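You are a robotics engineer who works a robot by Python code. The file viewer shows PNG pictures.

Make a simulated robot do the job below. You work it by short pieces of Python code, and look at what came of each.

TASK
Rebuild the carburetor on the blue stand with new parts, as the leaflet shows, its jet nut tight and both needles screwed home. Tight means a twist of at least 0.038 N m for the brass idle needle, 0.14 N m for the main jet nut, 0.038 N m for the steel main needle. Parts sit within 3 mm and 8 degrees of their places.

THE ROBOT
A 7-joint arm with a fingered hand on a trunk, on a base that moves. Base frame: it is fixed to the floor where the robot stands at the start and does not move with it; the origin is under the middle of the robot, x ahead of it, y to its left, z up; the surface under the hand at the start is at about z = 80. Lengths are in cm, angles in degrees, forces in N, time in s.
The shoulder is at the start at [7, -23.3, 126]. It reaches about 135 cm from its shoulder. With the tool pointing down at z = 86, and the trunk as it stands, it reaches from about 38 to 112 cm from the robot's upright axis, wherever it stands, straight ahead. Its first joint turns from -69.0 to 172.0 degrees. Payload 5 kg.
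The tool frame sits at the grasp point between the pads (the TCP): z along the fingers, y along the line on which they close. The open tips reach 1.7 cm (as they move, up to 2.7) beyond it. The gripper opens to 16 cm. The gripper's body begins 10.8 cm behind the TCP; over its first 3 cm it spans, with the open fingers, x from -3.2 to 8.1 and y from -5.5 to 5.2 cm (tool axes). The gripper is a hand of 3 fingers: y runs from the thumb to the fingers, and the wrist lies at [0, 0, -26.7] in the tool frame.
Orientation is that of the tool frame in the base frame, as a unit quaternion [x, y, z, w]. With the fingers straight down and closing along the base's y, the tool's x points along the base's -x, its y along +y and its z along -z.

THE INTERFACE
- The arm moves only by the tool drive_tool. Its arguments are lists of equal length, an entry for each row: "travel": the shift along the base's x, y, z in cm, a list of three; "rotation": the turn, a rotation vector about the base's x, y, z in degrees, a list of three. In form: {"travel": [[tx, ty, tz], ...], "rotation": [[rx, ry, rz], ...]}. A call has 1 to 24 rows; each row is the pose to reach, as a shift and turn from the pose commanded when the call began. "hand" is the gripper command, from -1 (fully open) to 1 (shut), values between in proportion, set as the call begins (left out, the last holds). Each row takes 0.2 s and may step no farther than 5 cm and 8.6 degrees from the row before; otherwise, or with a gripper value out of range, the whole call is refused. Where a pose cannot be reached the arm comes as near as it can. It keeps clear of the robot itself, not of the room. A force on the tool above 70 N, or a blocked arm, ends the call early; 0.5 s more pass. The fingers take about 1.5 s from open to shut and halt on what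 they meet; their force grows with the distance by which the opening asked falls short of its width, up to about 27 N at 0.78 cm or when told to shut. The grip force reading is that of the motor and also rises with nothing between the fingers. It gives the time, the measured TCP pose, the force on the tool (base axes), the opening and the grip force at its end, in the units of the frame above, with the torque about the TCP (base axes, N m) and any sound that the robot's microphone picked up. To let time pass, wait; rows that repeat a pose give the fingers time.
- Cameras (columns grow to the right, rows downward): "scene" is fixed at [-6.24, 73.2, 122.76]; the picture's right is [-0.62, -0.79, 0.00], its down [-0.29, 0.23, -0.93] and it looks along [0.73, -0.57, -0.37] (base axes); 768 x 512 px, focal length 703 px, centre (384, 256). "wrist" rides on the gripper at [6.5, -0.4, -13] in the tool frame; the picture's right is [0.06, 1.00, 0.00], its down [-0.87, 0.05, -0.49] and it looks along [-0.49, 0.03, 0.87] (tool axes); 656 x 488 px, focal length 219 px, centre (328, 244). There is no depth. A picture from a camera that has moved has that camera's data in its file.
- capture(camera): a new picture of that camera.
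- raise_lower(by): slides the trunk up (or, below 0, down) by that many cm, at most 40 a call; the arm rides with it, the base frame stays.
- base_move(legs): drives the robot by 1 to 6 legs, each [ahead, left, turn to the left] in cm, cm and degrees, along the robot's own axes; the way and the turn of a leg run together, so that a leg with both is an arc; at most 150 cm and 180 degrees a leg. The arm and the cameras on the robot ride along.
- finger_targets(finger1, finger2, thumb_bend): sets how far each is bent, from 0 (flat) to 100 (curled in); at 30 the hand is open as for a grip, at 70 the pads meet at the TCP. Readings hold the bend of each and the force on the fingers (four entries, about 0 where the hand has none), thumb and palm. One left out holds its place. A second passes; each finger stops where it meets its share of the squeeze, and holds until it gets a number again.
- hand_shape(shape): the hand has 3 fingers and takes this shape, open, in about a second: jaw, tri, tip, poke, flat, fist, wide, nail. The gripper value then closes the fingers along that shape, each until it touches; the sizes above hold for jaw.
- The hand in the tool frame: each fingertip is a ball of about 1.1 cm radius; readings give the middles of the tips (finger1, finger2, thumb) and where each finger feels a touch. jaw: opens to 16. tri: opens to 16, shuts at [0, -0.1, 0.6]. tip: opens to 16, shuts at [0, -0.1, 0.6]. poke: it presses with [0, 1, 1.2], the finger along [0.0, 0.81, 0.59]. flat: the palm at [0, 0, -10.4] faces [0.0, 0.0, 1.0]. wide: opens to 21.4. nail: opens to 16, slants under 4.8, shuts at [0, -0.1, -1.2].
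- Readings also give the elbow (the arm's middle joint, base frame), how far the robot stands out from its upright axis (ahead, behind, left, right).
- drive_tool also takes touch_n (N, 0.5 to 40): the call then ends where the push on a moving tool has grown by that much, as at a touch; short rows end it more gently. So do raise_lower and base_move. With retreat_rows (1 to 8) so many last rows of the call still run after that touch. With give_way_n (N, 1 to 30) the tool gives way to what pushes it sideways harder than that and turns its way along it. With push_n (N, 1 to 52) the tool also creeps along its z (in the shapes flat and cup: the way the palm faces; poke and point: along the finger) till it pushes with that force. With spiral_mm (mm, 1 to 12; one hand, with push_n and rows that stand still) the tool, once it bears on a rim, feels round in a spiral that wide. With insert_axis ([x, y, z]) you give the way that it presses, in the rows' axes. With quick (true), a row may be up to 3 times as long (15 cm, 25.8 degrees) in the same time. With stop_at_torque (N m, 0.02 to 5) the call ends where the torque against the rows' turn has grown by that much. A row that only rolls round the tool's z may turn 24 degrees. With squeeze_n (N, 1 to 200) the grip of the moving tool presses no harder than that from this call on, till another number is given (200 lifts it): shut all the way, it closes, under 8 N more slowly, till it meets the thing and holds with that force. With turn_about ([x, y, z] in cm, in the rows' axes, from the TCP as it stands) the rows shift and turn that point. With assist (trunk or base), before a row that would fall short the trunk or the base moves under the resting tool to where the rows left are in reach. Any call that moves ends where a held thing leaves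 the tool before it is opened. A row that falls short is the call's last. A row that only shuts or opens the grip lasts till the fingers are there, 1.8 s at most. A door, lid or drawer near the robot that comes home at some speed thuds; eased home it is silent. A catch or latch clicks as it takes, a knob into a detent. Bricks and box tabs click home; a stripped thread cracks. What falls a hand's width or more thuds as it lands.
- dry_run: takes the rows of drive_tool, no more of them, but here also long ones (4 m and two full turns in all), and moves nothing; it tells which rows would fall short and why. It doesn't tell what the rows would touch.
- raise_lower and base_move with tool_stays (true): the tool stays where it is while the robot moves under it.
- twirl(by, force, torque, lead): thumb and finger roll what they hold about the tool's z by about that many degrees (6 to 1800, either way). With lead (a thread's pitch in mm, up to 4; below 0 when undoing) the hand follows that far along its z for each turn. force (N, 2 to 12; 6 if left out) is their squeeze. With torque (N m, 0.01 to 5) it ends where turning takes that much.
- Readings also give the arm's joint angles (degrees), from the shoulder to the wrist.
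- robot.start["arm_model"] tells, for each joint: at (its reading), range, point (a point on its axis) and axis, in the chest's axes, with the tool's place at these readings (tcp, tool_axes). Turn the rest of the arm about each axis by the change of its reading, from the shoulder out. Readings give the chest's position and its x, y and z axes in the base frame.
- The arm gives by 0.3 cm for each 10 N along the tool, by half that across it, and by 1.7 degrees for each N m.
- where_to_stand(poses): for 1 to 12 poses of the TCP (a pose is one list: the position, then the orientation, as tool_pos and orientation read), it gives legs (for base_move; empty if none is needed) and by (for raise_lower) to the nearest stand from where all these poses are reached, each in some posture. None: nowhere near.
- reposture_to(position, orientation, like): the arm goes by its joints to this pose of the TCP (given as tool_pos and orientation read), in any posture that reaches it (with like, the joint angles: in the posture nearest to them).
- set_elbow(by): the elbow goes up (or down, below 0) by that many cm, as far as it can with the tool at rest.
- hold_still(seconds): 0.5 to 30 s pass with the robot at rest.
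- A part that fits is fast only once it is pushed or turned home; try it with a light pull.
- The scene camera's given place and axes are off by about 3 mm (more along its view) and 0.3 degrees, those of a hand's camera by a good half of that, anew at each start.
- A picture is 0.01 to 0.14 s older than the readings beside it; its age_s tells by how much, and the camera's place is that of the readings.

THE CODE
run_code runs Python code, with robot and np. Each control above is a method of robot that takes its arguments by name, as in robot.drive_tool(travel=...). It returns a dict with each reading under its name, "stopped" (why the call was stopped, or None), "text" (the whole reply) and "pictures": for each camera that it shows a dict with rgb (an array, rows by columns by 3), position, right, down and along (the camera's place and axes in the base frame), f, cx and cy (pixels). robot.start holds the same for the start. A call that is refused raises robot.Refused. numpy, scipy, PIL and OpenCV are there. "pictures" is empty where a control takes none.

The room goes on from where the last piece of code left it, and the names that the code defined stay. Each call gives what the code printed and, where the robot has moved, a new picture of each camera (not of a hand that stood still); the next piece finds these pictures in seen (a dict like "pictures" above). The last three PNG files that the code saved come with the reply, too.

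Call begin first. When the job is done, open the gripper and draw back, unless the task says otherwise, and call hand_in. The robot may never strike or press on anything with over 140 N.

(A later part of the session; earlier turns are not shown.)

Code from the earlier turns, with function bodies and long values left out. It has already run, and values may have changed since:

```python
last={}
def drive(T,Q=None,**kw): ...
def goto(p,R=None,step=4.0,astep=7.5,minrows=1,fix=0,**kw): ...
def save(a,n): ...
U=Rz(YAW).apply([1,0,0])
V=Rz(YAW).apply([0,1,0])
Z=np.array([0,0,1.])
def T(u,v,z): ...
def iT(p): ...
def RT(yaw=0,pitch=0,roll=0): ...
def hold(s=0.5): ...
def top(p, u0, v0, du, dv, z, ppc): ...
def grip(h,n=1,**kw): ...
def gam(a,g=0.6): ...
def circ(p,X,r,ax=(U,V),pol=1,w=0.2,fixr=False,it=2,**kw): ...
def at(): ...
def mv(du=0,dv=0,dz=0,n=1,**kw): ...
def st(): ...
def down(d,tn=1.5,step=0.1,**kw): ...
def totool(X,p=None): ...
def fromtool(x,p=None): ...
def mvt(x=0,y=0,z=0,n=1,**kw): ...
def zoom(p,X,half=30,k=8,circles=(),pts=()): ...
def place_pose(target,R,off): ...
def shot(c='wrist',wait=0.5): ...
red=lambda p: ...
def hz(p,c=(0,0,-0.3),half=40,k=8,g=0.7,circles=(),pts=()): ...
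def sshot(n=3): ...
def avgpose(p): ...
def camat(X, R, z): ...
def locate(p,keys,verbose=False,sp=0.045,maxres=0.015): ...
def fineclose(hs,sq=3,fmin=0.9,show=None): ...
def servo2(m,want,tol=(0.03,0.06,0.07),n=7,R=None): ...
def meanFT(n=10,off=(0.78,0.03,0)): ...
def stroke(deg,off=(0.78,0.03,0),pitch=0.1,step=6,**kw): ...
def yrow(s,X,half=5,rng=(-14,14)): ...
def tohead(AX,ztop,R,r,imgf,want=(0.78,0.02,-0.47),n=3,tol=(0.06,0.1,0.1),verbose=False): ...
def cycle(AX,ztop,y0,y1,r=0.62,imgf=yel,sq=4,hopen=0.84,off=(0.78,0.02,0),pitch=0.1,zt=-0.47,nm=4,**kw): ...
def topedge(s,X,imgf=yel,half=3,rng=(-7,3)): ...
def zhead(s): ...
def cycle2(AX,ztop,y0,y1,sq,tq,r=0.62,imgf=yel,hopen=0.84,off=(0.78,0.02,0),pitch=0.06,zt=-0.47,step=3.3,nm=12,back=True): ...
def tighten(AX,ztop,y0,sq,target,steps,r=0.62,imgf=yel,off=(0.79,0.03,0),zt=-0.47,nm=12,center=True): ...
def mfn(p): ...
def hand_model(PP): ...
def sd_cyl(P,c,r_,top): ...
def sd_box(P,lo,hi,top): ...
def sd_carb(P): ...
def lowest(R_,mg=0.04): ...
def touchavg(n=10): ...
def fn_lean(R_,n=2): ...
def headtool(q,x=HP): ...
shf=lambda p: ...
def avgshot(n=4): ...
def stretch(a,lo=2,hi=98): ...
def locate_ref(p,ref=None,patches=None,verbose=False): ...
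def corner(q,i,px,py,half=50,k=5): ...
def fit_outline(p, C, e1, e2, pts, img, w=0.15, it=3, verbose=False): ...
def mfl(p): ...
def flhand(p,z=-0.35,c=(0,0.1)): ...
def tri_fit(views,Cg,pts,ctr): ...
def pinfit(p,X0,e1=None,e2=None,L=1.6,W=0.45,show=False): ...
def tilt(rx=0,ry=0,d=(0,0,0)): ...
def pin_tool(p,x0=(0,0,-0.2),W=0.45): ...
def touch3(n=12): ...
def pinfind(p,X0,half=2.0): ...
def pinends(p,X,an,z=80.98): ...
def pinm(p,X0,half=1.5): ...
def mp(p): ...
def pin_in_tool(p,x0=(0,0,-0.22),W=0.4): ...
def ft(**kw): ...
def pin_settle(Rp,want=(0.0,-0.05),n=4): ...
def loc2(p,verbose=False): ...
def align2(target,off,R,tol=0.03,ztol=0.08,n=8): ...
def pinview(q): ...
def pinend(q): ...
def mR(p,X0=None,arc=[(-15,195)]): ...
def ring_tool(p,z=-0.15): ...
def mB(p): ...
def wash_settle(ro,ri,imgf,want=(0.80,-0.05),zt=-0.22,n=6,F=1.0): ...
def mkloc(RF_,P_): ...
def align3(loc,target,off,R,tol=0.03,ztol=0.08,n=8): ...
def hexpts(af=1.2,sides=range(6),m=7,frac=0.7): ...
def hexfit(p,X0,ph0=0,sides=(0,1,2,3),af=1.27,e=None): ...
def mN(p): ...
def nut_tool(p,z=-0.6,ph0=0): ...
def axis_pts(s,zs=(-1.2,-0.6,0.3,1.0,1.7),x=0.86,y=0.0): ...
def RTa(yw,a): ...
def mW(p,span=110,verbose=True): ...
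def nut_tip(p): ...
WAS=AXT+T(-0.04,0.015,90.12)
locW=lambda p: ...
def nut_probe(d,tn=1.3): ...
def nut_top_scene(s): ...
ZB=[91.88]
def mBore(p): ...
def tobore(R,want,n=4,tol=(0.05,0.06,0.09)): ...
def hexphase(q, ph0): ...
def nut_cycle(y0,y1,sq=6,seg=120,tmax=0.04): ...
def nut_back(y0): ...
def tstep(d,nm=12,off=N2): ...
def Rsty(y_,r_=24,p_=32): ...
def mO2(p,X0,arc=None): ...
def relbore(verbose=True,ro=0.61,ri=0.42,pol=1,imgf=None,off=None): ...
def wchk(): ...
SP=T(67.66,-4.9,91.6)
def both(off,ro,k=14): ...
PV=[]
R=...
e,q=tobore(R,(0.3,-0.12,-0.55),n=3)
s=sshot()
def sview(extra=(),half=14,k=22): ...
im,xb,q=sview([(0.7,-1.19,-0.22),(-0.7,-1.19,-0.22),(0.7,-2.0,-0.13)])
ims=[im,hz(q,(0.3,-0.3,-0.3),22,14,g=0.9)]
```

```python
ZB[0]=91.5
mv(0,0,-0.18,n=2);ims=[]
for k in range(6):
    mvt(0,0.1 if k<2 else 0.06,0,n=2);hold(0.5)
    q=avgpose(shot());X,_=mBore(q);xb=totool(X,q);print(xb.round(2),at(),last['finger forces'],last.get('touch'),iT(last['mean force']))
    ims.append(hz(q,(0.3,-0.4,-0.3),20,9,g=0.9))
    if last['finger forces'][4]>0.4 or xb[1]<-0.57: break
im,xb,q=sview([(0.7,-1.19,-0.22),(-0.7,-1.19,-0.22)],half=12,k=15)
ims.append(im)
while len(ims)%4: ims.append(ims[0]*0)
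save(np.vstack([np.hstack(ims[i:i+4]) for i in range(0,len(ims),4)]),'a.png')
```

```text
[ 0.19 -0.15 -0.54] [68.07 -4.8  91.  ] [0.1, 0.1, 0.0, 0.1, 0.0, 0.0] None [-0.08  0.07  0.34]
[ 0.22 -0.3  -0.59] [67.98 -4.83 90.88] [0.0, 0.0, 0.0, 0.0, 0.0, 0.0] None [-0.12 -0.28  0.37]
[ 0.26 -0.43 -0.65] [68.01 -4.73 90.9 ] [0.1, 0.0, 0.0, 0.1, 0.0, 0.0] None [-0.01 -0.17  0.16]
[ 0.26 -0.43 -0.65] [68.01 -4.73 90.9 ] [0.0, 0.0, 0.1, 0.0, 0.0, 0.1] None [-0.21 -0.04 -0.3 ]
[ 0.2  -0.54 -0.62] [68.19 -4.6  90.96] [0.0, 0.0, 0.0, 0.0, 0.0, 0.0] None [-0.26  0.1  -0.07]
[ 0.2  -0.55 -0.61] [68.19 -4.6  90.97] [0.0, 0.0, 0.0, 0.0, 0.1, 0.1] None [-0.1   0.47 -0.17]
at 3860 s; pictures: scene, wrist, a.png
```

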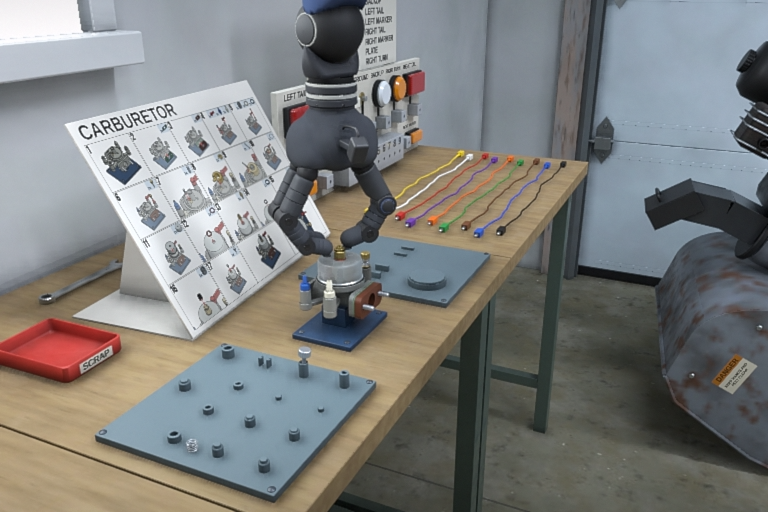

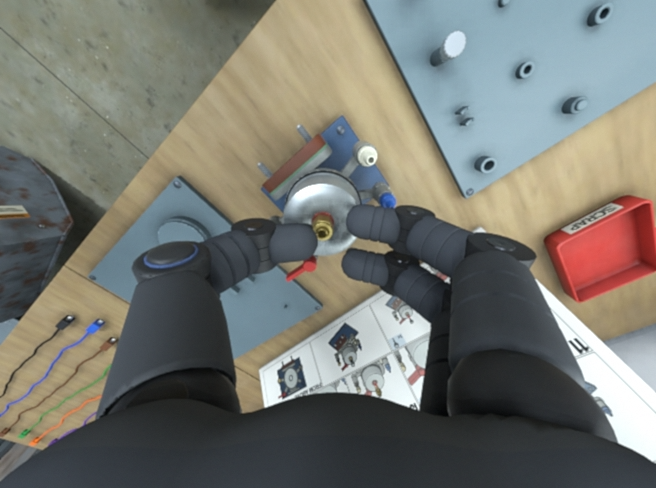

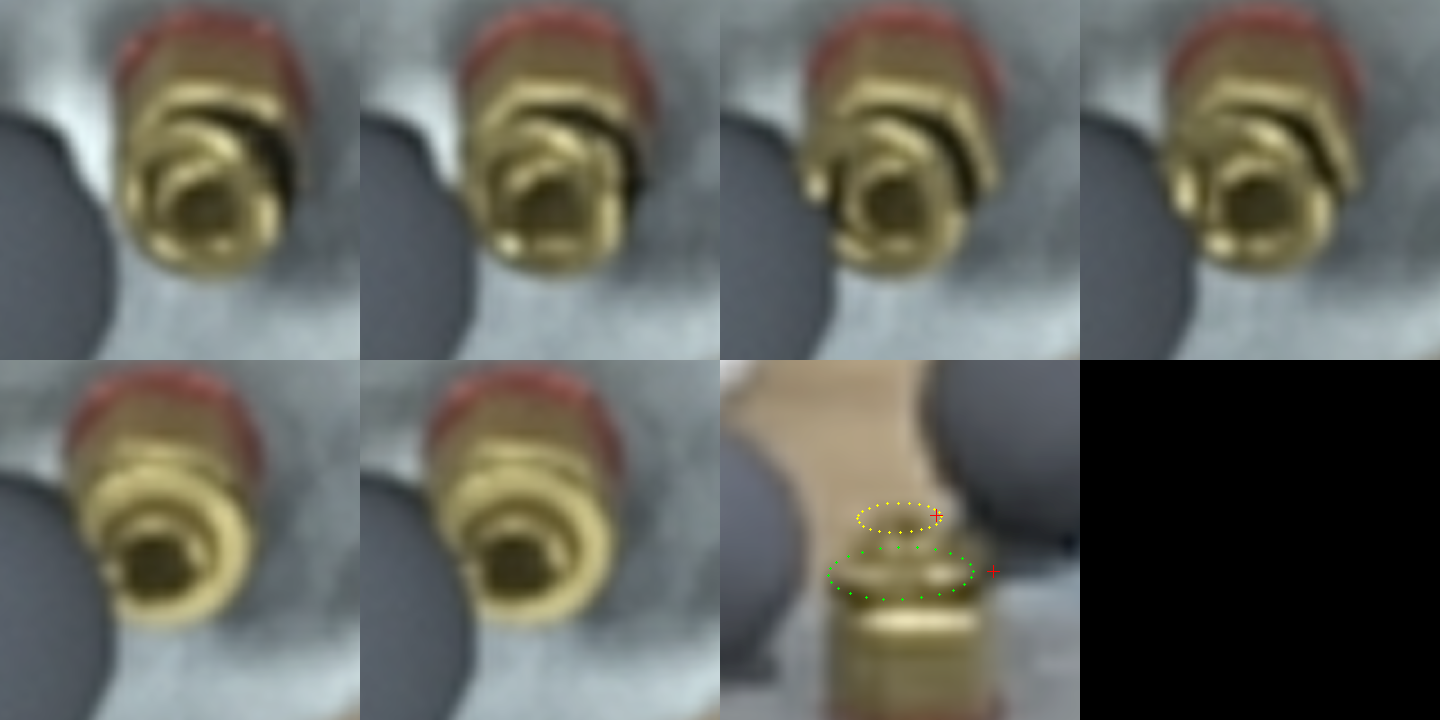

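```python
mvt(0,-0.4,0,n=3);mv(0,0,1.5,n=4)
R=RT(-42);goto(place_pose(SP+Z*0.9,R,(3.6,0,0)),R,step=1,fix=1,touch_n=2)
q=locate(avgshot(3),['wtop','ihead']);a=gam(top(q,67.65,-4.87,3,3,91.3,192),0.9)
mv(0,0,2.5,n=3);s=sshot();b=gam(zoom(s,SP-Z*0.5,12,24),0.9)
save(np.hstack([a,b]),'a.png')
S1=T(67.71,24.97,81.7)
goto(T(68,12,95),RT(0),step=3,astep=7)
R=RT(0);goto(place_pose(S1+Z*3.0,R,(2.5,0,0)),R,step=2.5,fix=1)
p=locate(avgshot(3),['wh','bh'],verbose=True);s=sshot()
save(np.hstack([gam(zoom(p,S1,40,8),0.9),gam(zoom(s,S1,32,10),0.9)]),'b.png')
```

```text
wh [-0.063, -0.023, 0.0] 0.384 0.001 48
    bh [-0.073, -0.025, 0.0] 0.27 0.01 48
at 3872 s; pictures: scene, wrist, a.png, b.png
```

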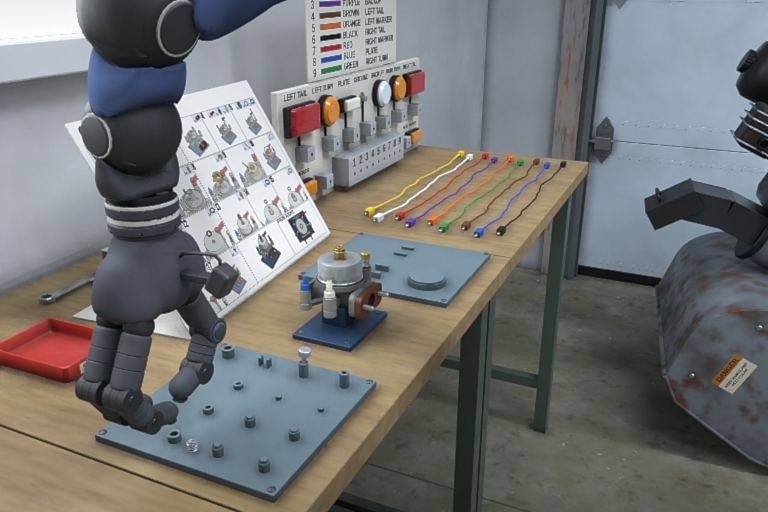

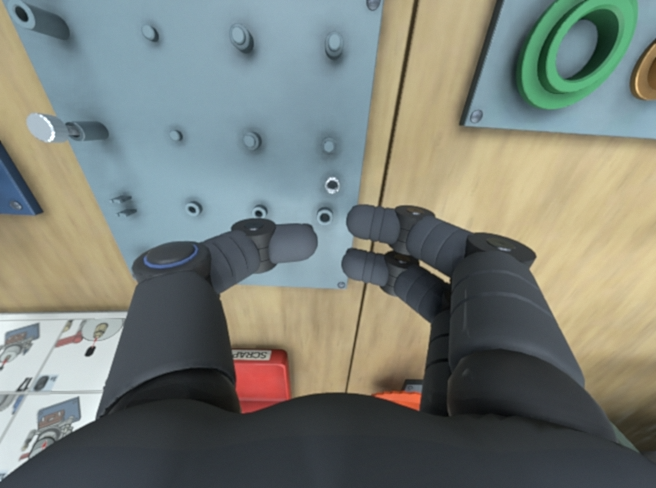

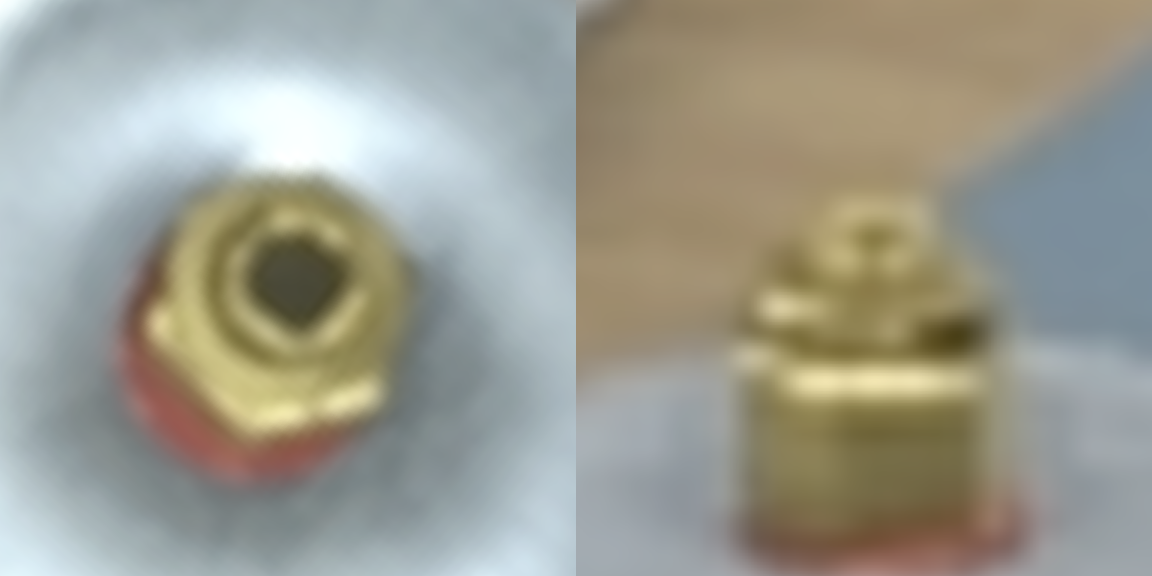

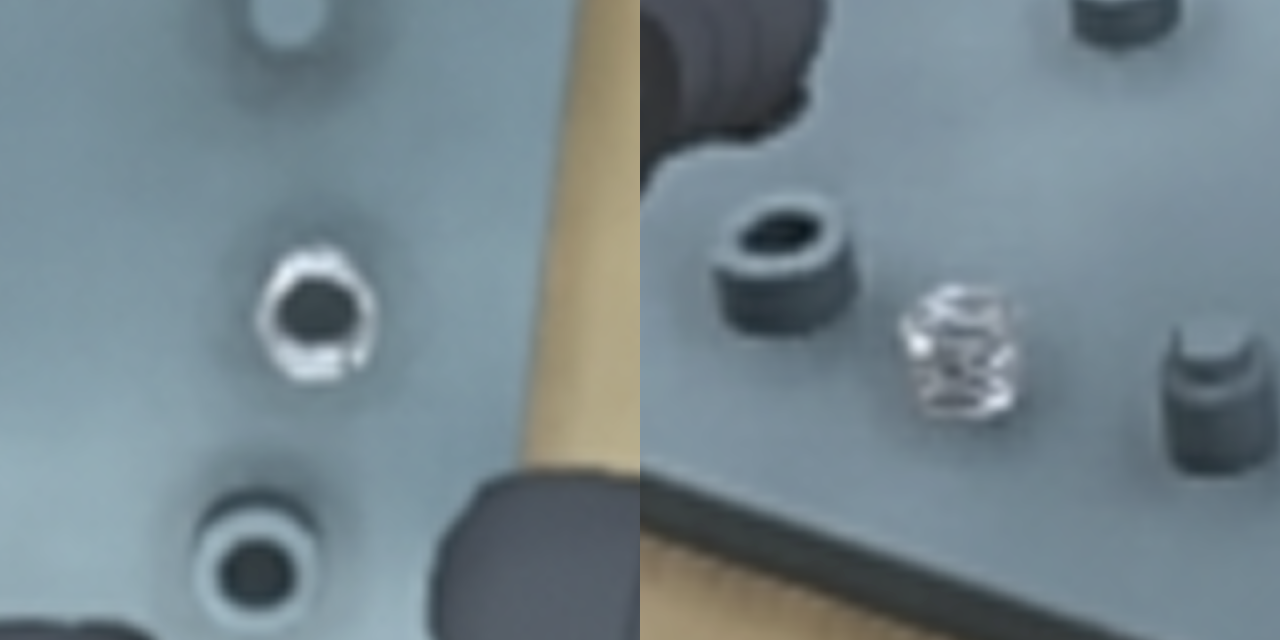

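```python
def mS(p,X0=None,verbose=True):
    q=locate(p,['wh','bh']);X0=T(67.71,24.97,81.31) if X0 is None else X0
    X,r,res,n=circ(q,X0,0.36,pol=1,w=0.2,it=3)
    if verbose: print('   spring',iT(X).round(3),round(r,3),round(res,3),n,q['nlm'])
    return X,q
X,q=mS(p);SX=X.copy()
R=RT(6);grip(0.84,n=2,squeeze_n=3)
goto(place_pose(SX+Z*1.6,R,(0.79,-0.03,0)),R,step=1.0,fix=1)
q,e=servo2(lambda p:mS(p,SX),(0.79,-0.03,1.0),n=4,R=R,tol=(0.05,0.06,0.15))
q,e=servo2(lambda p:mS(p,SX),(0.79,-0.03,-0.05),n=7,R=R,tol=(0.03,0.07,0.08));st()
s=sshot()
save(np.hstack([hz(q,(0.8,0,-0.2),26,12,g=0.9,circles=[((0.79,-0.03,-0.47),0.55)]),gam(zoom(s,SX,39,8),0.8)]),'a.png')
```

```text
spring [67.74 24.95 81.31] 0.344 0.011 48 2
   spring [67.73 24.96 81.31] 0.329 0.02 47 1
  e [-0.14 -0.01  0.51]
   spring [67.74 24.95 81.31] 0.321 0.021 47 1
  e [ 0.   -0.06  0.02]
   spring [67.74 24.95 81.31] 0.326 0.019 47 1
  e [-0.01 -0.06  1.05]
   spring [67.73 24.94 81.31] 0.284 0.029 44 1
  e [-0.05 -0.03  0.03]
   spring [67.73 24.96 81.31] 0.298 0.02 45 1
  e [0.02 0.09 0.03]
   spring [67.77 24.94 81.31] 0.308 0.01 45 1
  e [-0.02 -0.06 -0.09]
   spring [67.77 24.94 81.31] 0.306 0.013 45 1
  e [-0.02 -0.06 -0.09]
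   spring [67.73 24.94 81.31] 0.3 0.021 45 1
  e [0.08 0.03 0.05]
   spring [67.76 24.95 81.31] 0.301 0.018 45 1
  e [0.02 0.07 0.03]
at [68.66 25.02 81.26] F [-0.17  0.2  -0.05] T [ 0.03 -0.   -0.01] gap 1.28 ff [0.0, 0.1, 0.1, 0.1, 0.1, 0.0] tips [[1.42, 1.71, -1.03], [-1.52, 1.73, -1.12], [0.01, -1.9, -1.25]]
at 3883 s; pictures: scene, wrist, a.png
```

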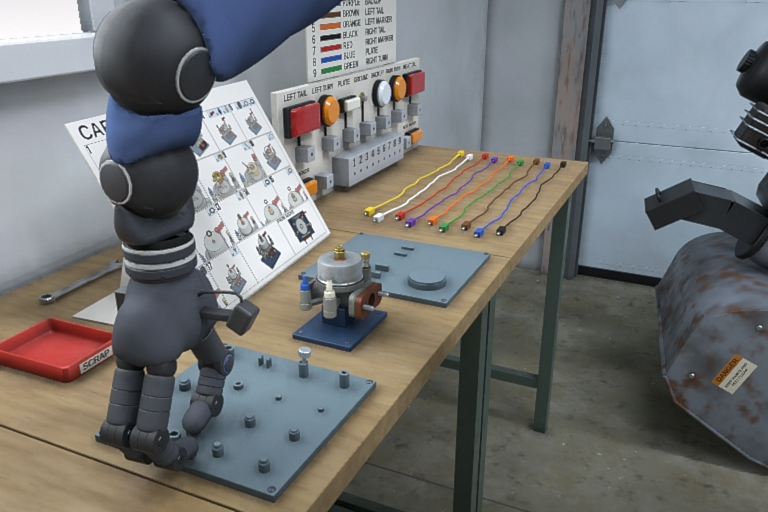

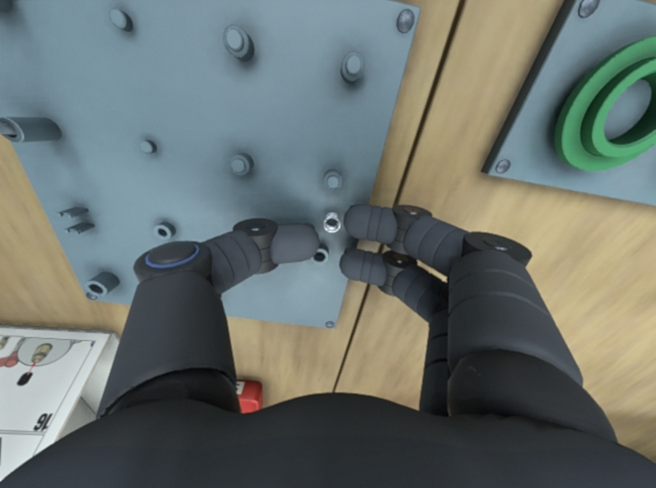

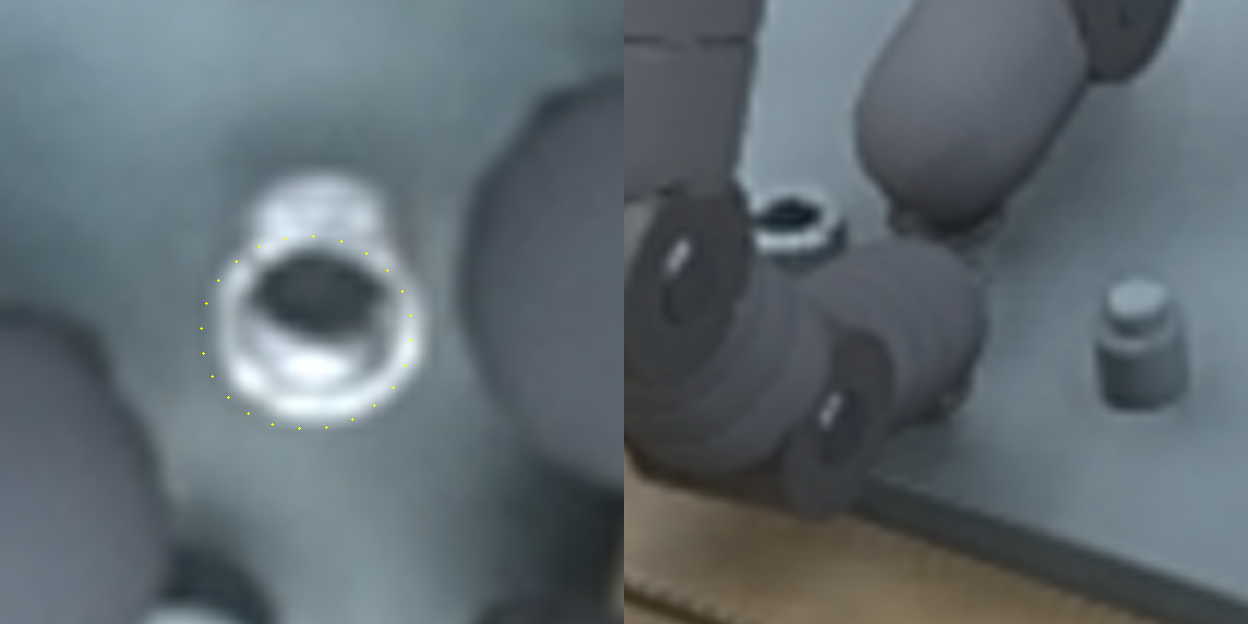

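```python
ims=fineclose([0.9,0.945,1.0],sq=2.5,fmin=0.9,show=lambda p:hz(p,(0.8,0,-0.2),20,10,g=0.9,circles=[((0.79,0.0,-0.47),0.55)]))
hold(1.5);st();ims.append(hz(shot(),(0.8,0,-0.2),20,10,g=0.9,circles=[((0.79,0.0,-0.47),0.55)]))
save(np.hstack(ims),'a.png')
```

```text
0.9 at [68.65 25.02 81.27] F [-0.15  0.22 -0.05] T [0.   0.03 0.01] gap 0.87 ff [0.1, 0.1, 0.0, 0.1, 0.0, 0.0] tips [[1.5, 1.36, -1.16], [-1.5, 1.51, -1.24], [-0.1, -1.69, -1.3]] 
0.945 at [68.65 25.02 81.27] F [-0.47 -0.19  0.08] T [-0.    0.01 -0.01] gap 0.55 ff [0.0, 0.0, 0.0, 0.1, 0.0, 0.0] tips [[1.46, 1.24, -1.25], [-1.49, 1.28, -1.19], [0.08, -1.41, -1.34]] 
1.0 at [68.65 25.02 81.28] F [-0.25 -0.09  0.3 ] T [-0.02  0.02  0.  ] gap 0.0 ff [2.7, 0.0, 0.0, 0.1, 2.6, 0.1] tips [[1.47, 1.25, -1.17], [-1.55, 0.95, -1.2], [0.0, -1.36, -1.32]] {'touch': [[0.92, 0.5, -0.26], None, [0.72, -0.52, -0.04]]}
at [68.65 25.02 81.28] F [-0.01  0.04  0.5 ] T [-0.05  0.01  0.03] gap 0.0 ff [2.8, 0.0, 0.1, 0.0, 2.7, 0.1] tips [[1.47, 1.25, -1.17], [-1.55, 0.95, -1.2], [0.0, -1.36, -1.32]] {'touch': [[0.9, 0.48, -0.22], None, [0.73, -0.51, -0.16]]}
at 3890 s; pictures: scene, wrist, a.png
```

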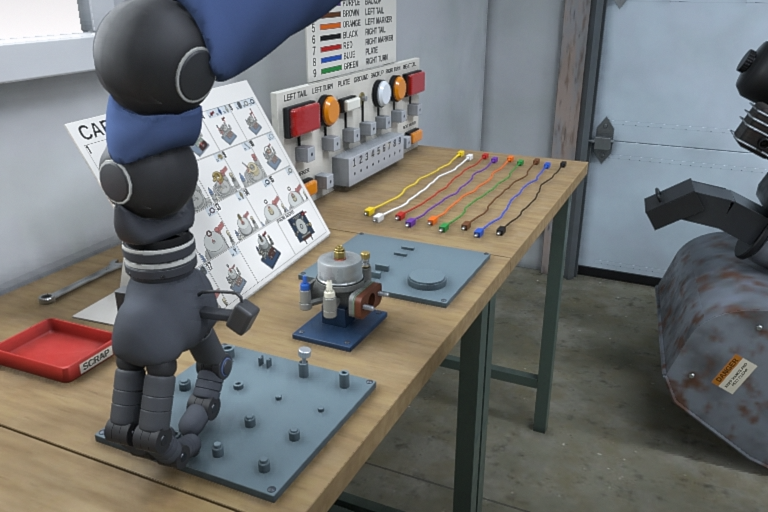

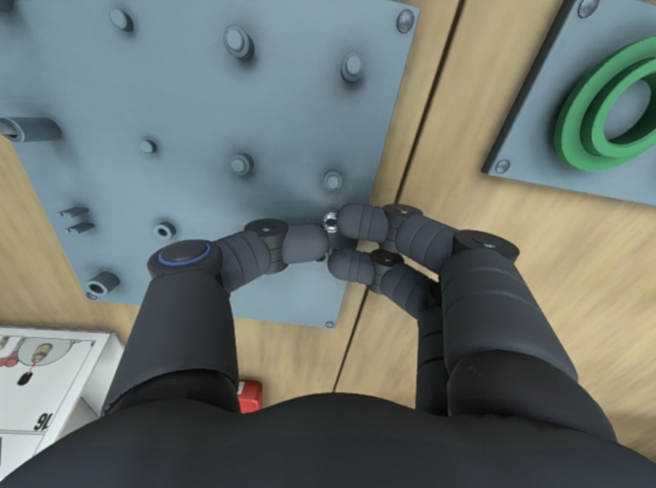

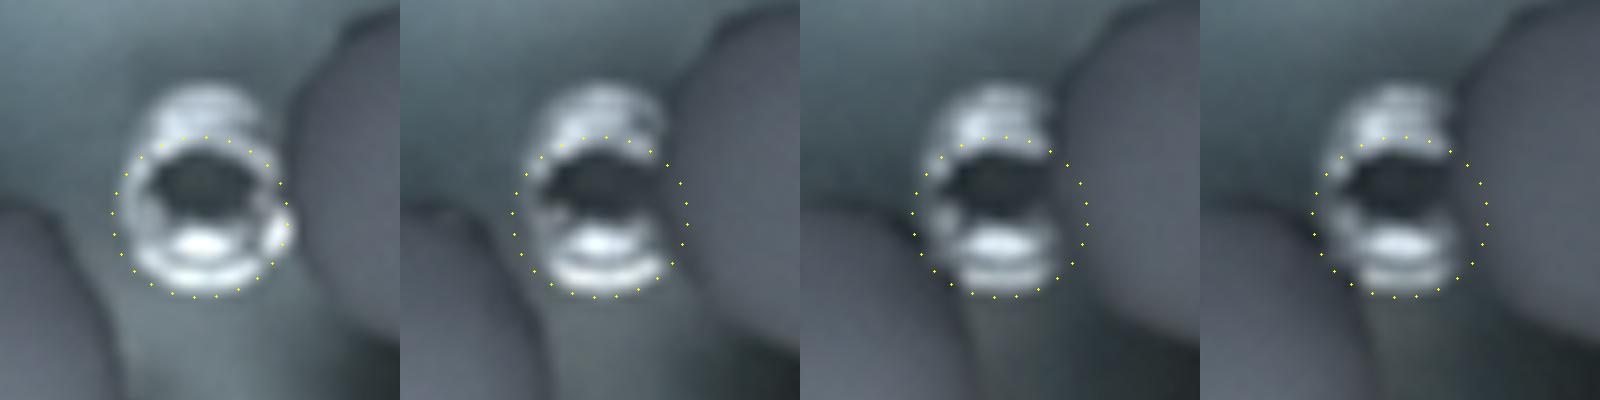

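```python
X,q=mS(avgshot(3),SX);print(totool(X,q),totool(T(*iT(X)[:2],80.88),q))
ims=[hz(q,(0.8,0,-0.2),20,10,g=0.9)]
r=drive([Z*0.1*(i+1) for i in range(6)]);st();ims.append(hz(shot(),(0.8,0,-0.2),20,10,g=0.9))
r=drive([Z*0.5*(i+1) for i in range(8)]);st();ims.append(hz(shot(),(0.8,0,-0.2),20,10,g=0.9))
OS=np.array([0.81,0.015,0.40])
if last['finger forces'][0]>0.5:
    goto(T(*at()[:2],95),RT(6),step=1.0)
    R=RT(-62);SP=T(67.62,-4.86,91.5)
    goto(place_pose(SP+Z*3.0,R,OS),R,step=1.4,astep=3.5)
    goto(place_pose(SP+Z*1.6,R,OS),R,step=0.4,touch_n=1.5);st()
    q=locate(avgshot(3),['wtop']);s=sshot()
    X,r,res,n=circ(q,SP,0.25,pol=1,w=0.15,it=3,fixr=True);print(iT(X).round(3),res,n,(totool(X,q)-OS).round(3))
    save(np.hstack([hz(q,(0.8,0,0.6),22,14,circles=[(OS,0.55),(OS-[0,0,0.85],0.55)],g=0.9),gam(zoom(s,SP+Z*0.8,22,14),0.8)]),'b.png')
save(np.hstack(ims),'a.png')
```

```text
spring [67.77 24.84 81.31] 0.29 0.01 48 1
[ 0.79 -0.03 -0.01] [ 0.79 -0.03  0.42]
at [68.53 25.07 81.98] F [ 0.63 -0.09 -0.5 ] T [-0.01  0.02  0.04] gap 0.0 ff [2.6, 0.0, 0.1, 0.0, 2.5, 0.0] tips [[1.47, 1.25, -1.17], [-1.55, 0.95, -1.2], [0.0, -1.36, -1.32]] {'touch': [[0.87, 0.56, -0.19], None, [0.73, -0.51, -0.13]]}
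at [68.42 25.05 85.93] F [-0.05 -0.31 -0.2 ] T [-0.    0.01  0.  ] gap 0.0 ff [2.6, 0.0, 0.1, 0.0, 2.6, 0.0] tips [[1.47, 1.25, -1.17], [-1.55, 0.95, -1.2], [0.0, -1.36, -1.32]] {'touch': [[0.87, 0.48, -0.18], None, [0.7, -0.55, -0.08]]}
at [68.03 -5.53 93.55] F [ 0.27  0.09 -0.5 ] T [-0.01 -0.    0.  ] gap 0.0 ff [2.7, 0.0, 0.1, 0.0, 2.5, 0.1] tips [[1.47, 1.25, -1.17], [-1.55, 0.95, -1.2], [0.0, -1.36, -1.32]] {'touch': [[0.95, 0.57, -0.14], None, [0.72, -0.51, -0.15]]}
[67.62 -4.85 91.5 ] 0.007716049833762617 43 [-0.13 -0.05  1.67]
at 3904 s; pictures: scene, wrist, b.png, a.png
```

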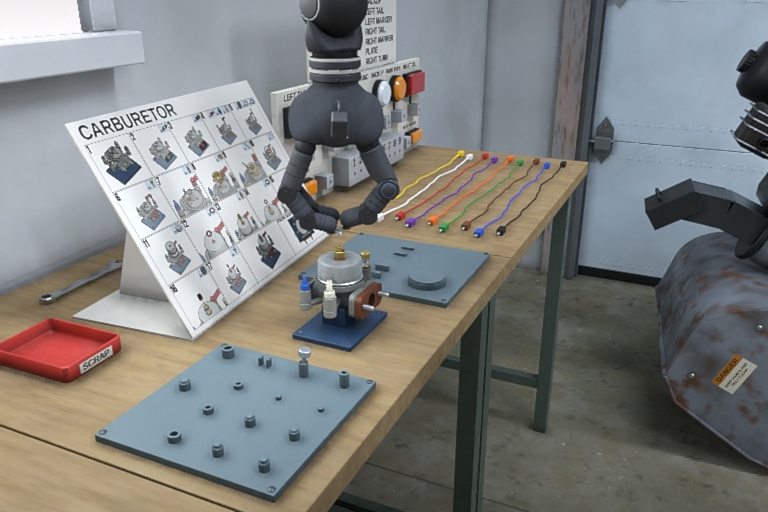

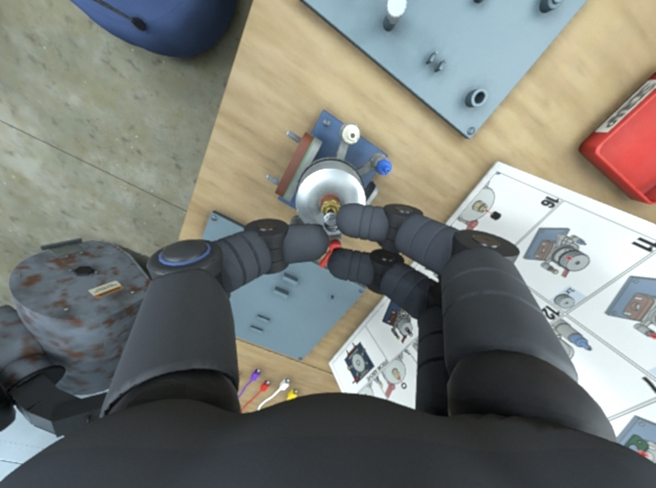

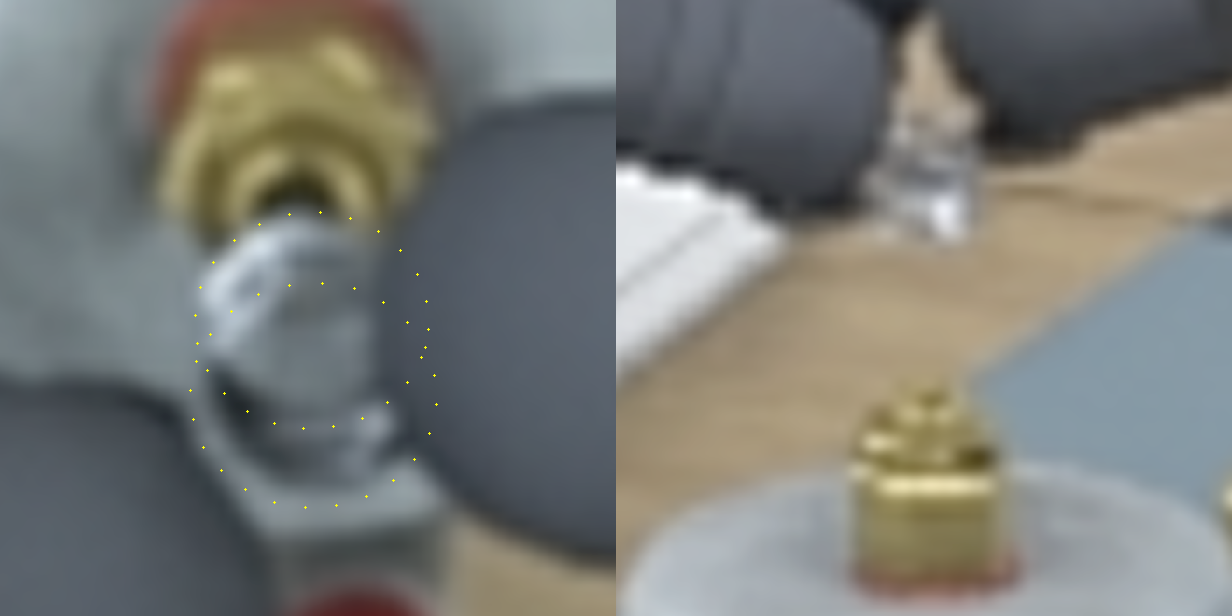

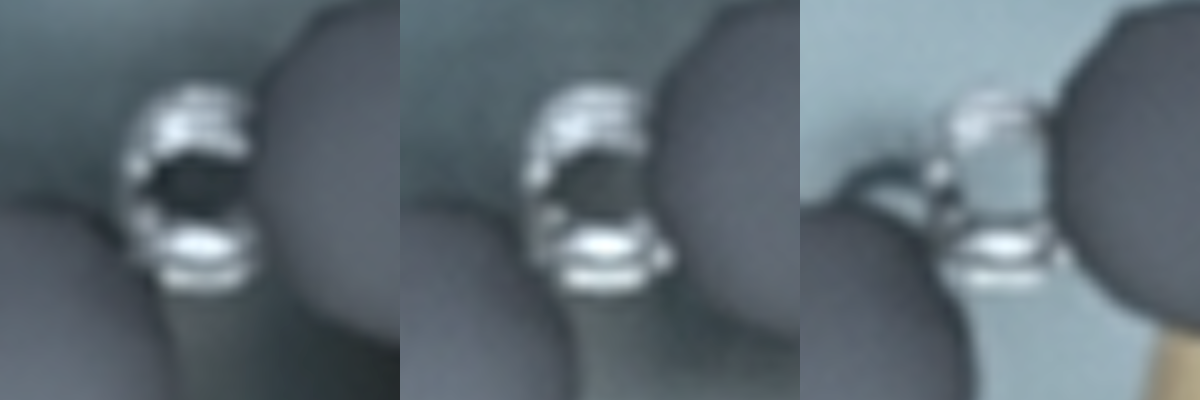

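```python
def mRW(q,span=75):
    d=iT(q['position']-WAS);a=np.degrees(np.arctan2(d[1],d[0]))
    X,r,res,n=circ(q,WAS,0.77,pol=-1,w=0.22,it=3,img=red(q),arc=[(a-span,a+span)],n=90,fixr=True);return X,res,n
SP=T(67.64,-4.87,91.46)
offs=[]
for i in range(3):
    q=avgpose(avgshot(3));Xw,res,n=mRW(q);Xb,r_,res2,n2=circ(q,SP,0.25,pol=1,w=0.15,it=3,fixr=True)
    Xo,r3,res3,n3=circ(q,SP,0.35,pol=-1,w=0.08,it=3,fixr=True,arc=[(40,200)])
    print(iT(Xw).round(3),round(res,3),n,iT(Xb).round(3),round(res2,3),iT(Xo).round(3),round(res3,3));offs.append(Xb-Xw)
DB=np.mean(offs,0);print(iT(DB))
def mSP(p):
    q=avgpose(p);Xw,res,n=mRW(q);return Xw+DB,q
q,e=servo2(mSP,OS+[0,0,0.45],n=5,R=R,tol=(0.04,0.05,0.1))
s=sshot()
save(np.hstack([hz(q,(0.8,0,0.4),22,14,circles=[(OS,0.55),(OS-[0,0,0.85],0.55)],g=0.9),gam(zoom(s,SP+Z*0.2,14,22),0.8)]),'a.png')
```

```text
[67.55 -4.78 90.12] 0.01 37 [67.67 -4.96 91.46] 0.008 [67.64 -4.89 91.46] 0.008
[67.55 -4.78 90.12] 0.01 37 [67.67 -4.95 91.46] 0.008 [67.65 -4.89 91.46] 0.008
[67.55 -4.78 90.12] 0.0 37 [67.67 -4.95 91.46] 0.009 [67.65 -4.89 91.46] 0.009
[ 0.12 -0.17  1.34]
  e [-0.14 -0.04  1.26]
  e [ 0.03 -0.04  0.02]
at 3908 s; pictures: scene, wrist, a.png
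```

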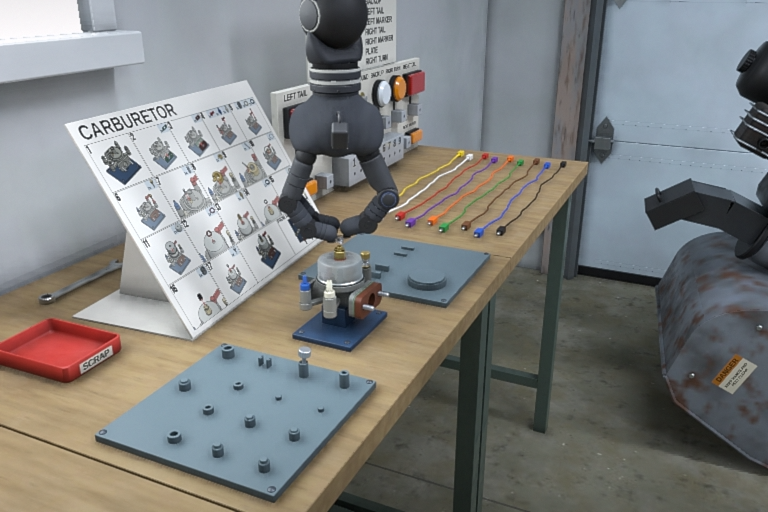

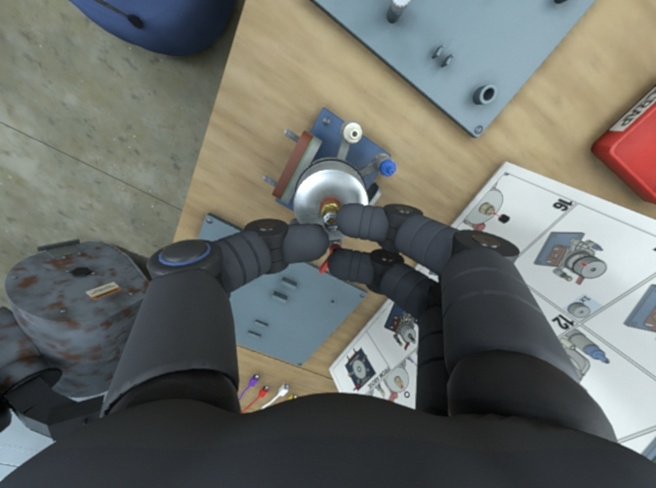

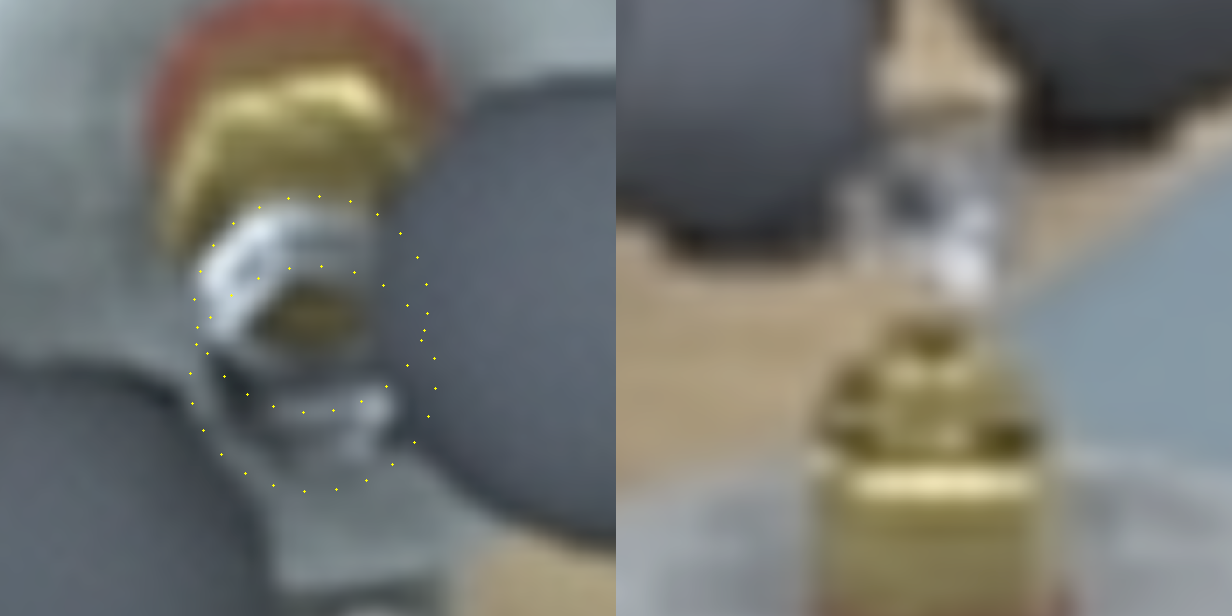

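```python
DB=DB+T(-0.012,0.035,0)
def sprobe(depth=0.6,tn=0.8):
    r=down(depth,tn=tn,step=0.035);hold(0.6)
    X,q=mSP(avgshot(2));e=totool(X,q)-OS
    print('TOUCH' if r['stopped'] else 'free','spigot top - foot',e.round(3),'F',iT(last['mean force']),last['finger forces'],at())
    s=sshot();return e,np.hstack([hz(q,(0.8,0,0.3),22,11,circles=[(OS,0.55),(OS-[0,0,0.85],0.55)],g=0.9),gam(zoom(s,SP+Z*0.1,11,22),0.8)])
q,e=servo2(mSP,OS+[0,0,0.2],n=7,R=R,tol=(0.035,0.04,0.07))
e,im=sprobe();save(im,'a.png')
```

```text
e [ 0.06 -0.02  0.28]
  e [-0.05  0.    0.17]
  e [-0.03 -0.04 -0.2 ]
  e [ 0.04  0.05 -0.01]
  e [ 0.04  0.04 -0.01]
  e [-0.06 -0.04  0.01]
  e [-0.   -0.01  0.02]
TOUCH spigot top - foot [ 0.02 -0.04 -0.22] F [-0.56 -0.16 -0.06] [2.2, 0.0, 0.1, 0.0, 3.0, 0.0] [68.08 -5.57 91.71]
at 3920 s; pictures: scene, wrist, a.png
```

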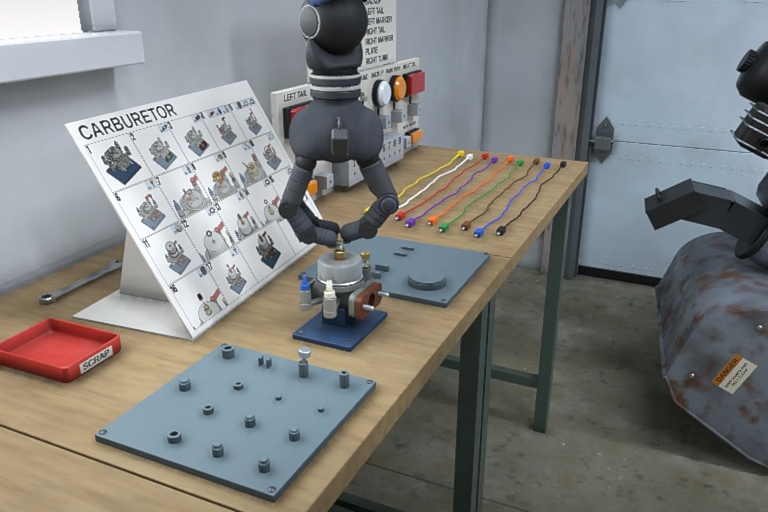

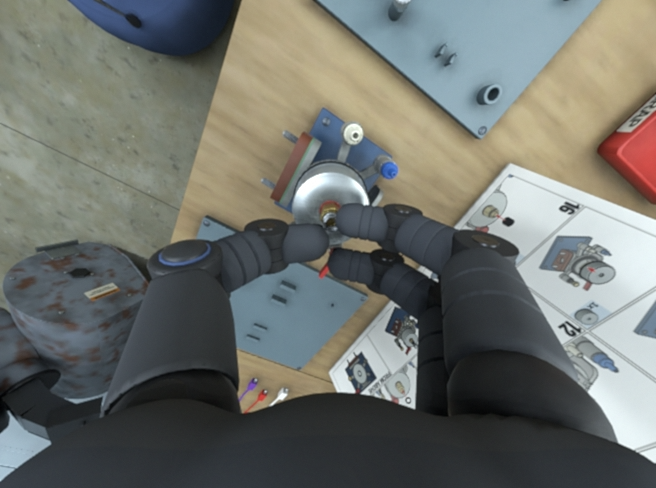

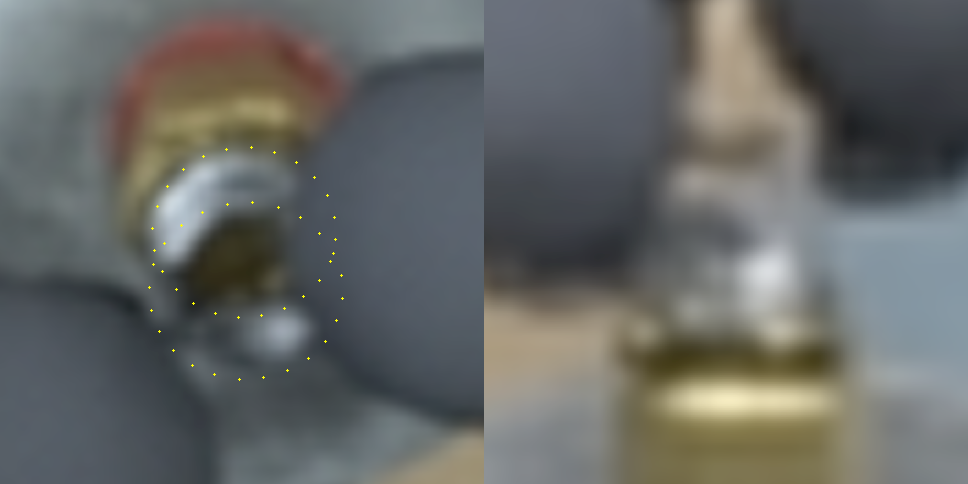

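```python
mvt(0,-0.03,0);hold(0.5);st()
e,im0=sprobe(0.2,0.8)
if e[2]<-0.15:
    grip(0.945,n=3);hold(0.5);st();grip(0.84,n=3);hold(0.5);st()
    a=hz(avgshot(2),(0.8,0,0.3),22,11,g=0.9)
    mv(0,0,1.5,n=6);mv(0,0,2,n=3);s=sshot()
    save(np.vstack([im0,np.hstack([a,gam(zoom(s,SP+Z*0.1,11,22),0.8)])]),'a.png')
else: save(im0,'a.png')
```

```text
at [68.05 -5.61 91.68] F [-0.1   0.35  0.39] T [ 0.01  0.   -0.01] gap 0.0 ff [2.7, 0.0, 0.0, 0.0, 2.4, 0.0] tips [[1.47, 1.25, -1.17], [-1.55, 0.95, -1.2], [0.0, -1.36, -1.32]] {'touch': [[0.85, 0.53, -0.11], None, [0.72, -0.49, -0.09]]}
TOUCH spigot top - foot [ 0.02  0.03 -0.24] F [ 0.38  0.54 -0.15] [3.0, 0.0, 0.0, 0.1, 2.7, 0.1] [67.99 -5.54 91.58]
at [67.97 -5.54 91.58] F [-0.13 -0.52 -0.42] T [0.03 0.01 0.06] gap 0.42 ff [0.0, 0.0, 0.0, 0.0, 0.0, 0.1] tips [[1.53, 1.31, -1.09], [-1.46, 1.27, -1.28], [0.0, -1.52, -1.3]] 
at [67.98 -5.53 91.58] F [-0.41 -0.26  0.08] T [ 0.02 -0.   -0.03] gap 1.13 ff [0.0, 0.0, 0.0, 0.1, 0.0, 0.1] tips [[1.54, 1.71, -1.21], [-1.44, 1.74, -1.2], [0.02, -1.85, -1.29]]
at 3932 s; pictures: scene, wrist, a.png
```

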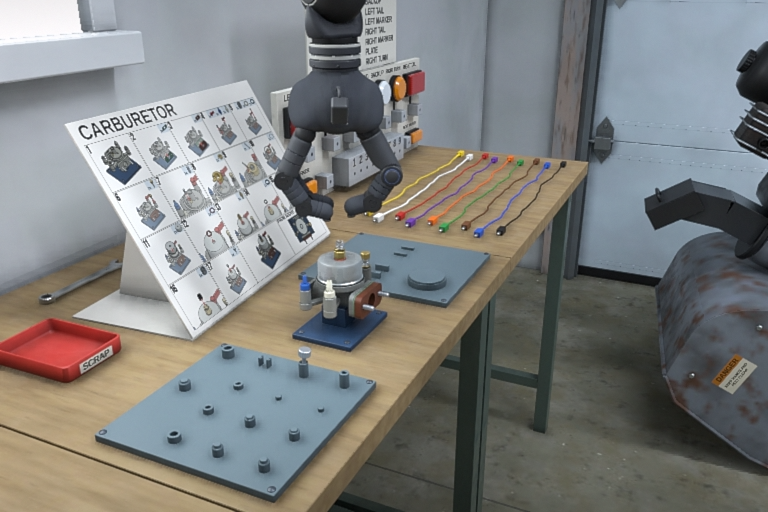

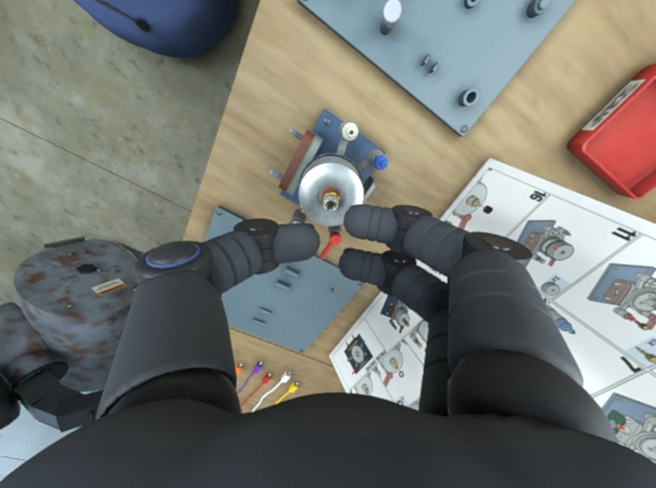

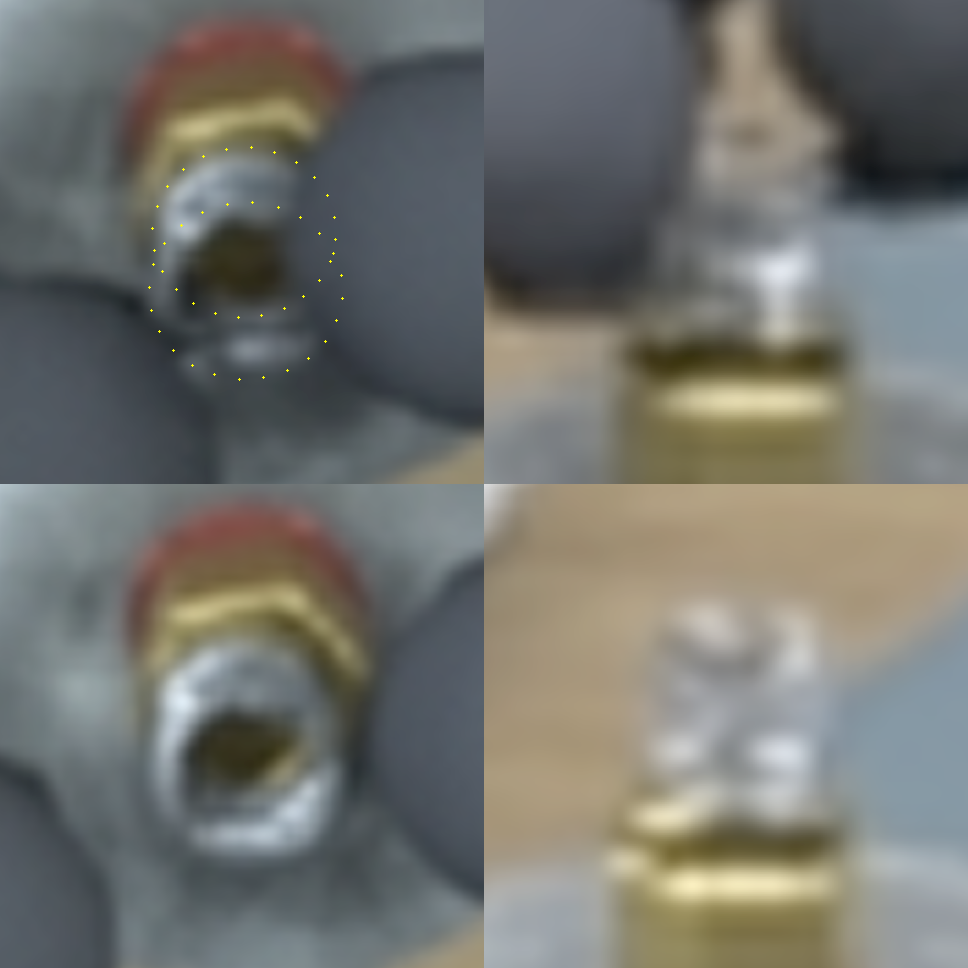

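```python
PV=[];grip(0.72,n=2);XB=[]
for y_ in (-62,28,118,208):
    R=RT(y_);goto(place_pose(SP+Z*3.5,R,(3.0,0,0)),R,step=2,astep=8);goto(camat(SP,R,92.6),R,step=1,fix=1,touch_n=2)
    q=locate(avgshot(4),['wtop','ihead']);PV.append(q)
    X,r,res,n=circ(q,SP,0.25,pol=1,w=0.12,it=3);XB.append(X);print(y_,iT(X).round(3),round(r,3),round(res,3),q['nlm'])
    mv(0,0,2.4,n=2)
ims=[gam(top(q,67.65,-4.87,3,3,91.6,150),0.9) for q in PV]
save(np.vstack([np.hstack(ims[:2]),np.hstack(ims[2:])]),'a.png');print(iT(np.mean(XB,0)).round(3).tolist())
```

```text
-62 [67.65 -4.86 91.46] 0.244 0.006 1
28 [67.64 -4.84 91.46] 0.248 0.006 2
118 [67.63 -4.86 91.46] 0.235 0.011 2
208 [67.63 -4.88 91.46] 0.243 0.006 2
[67.638, -4.86, 91.46]
at 3958 s; pictures: scene, wrist, a.png
```

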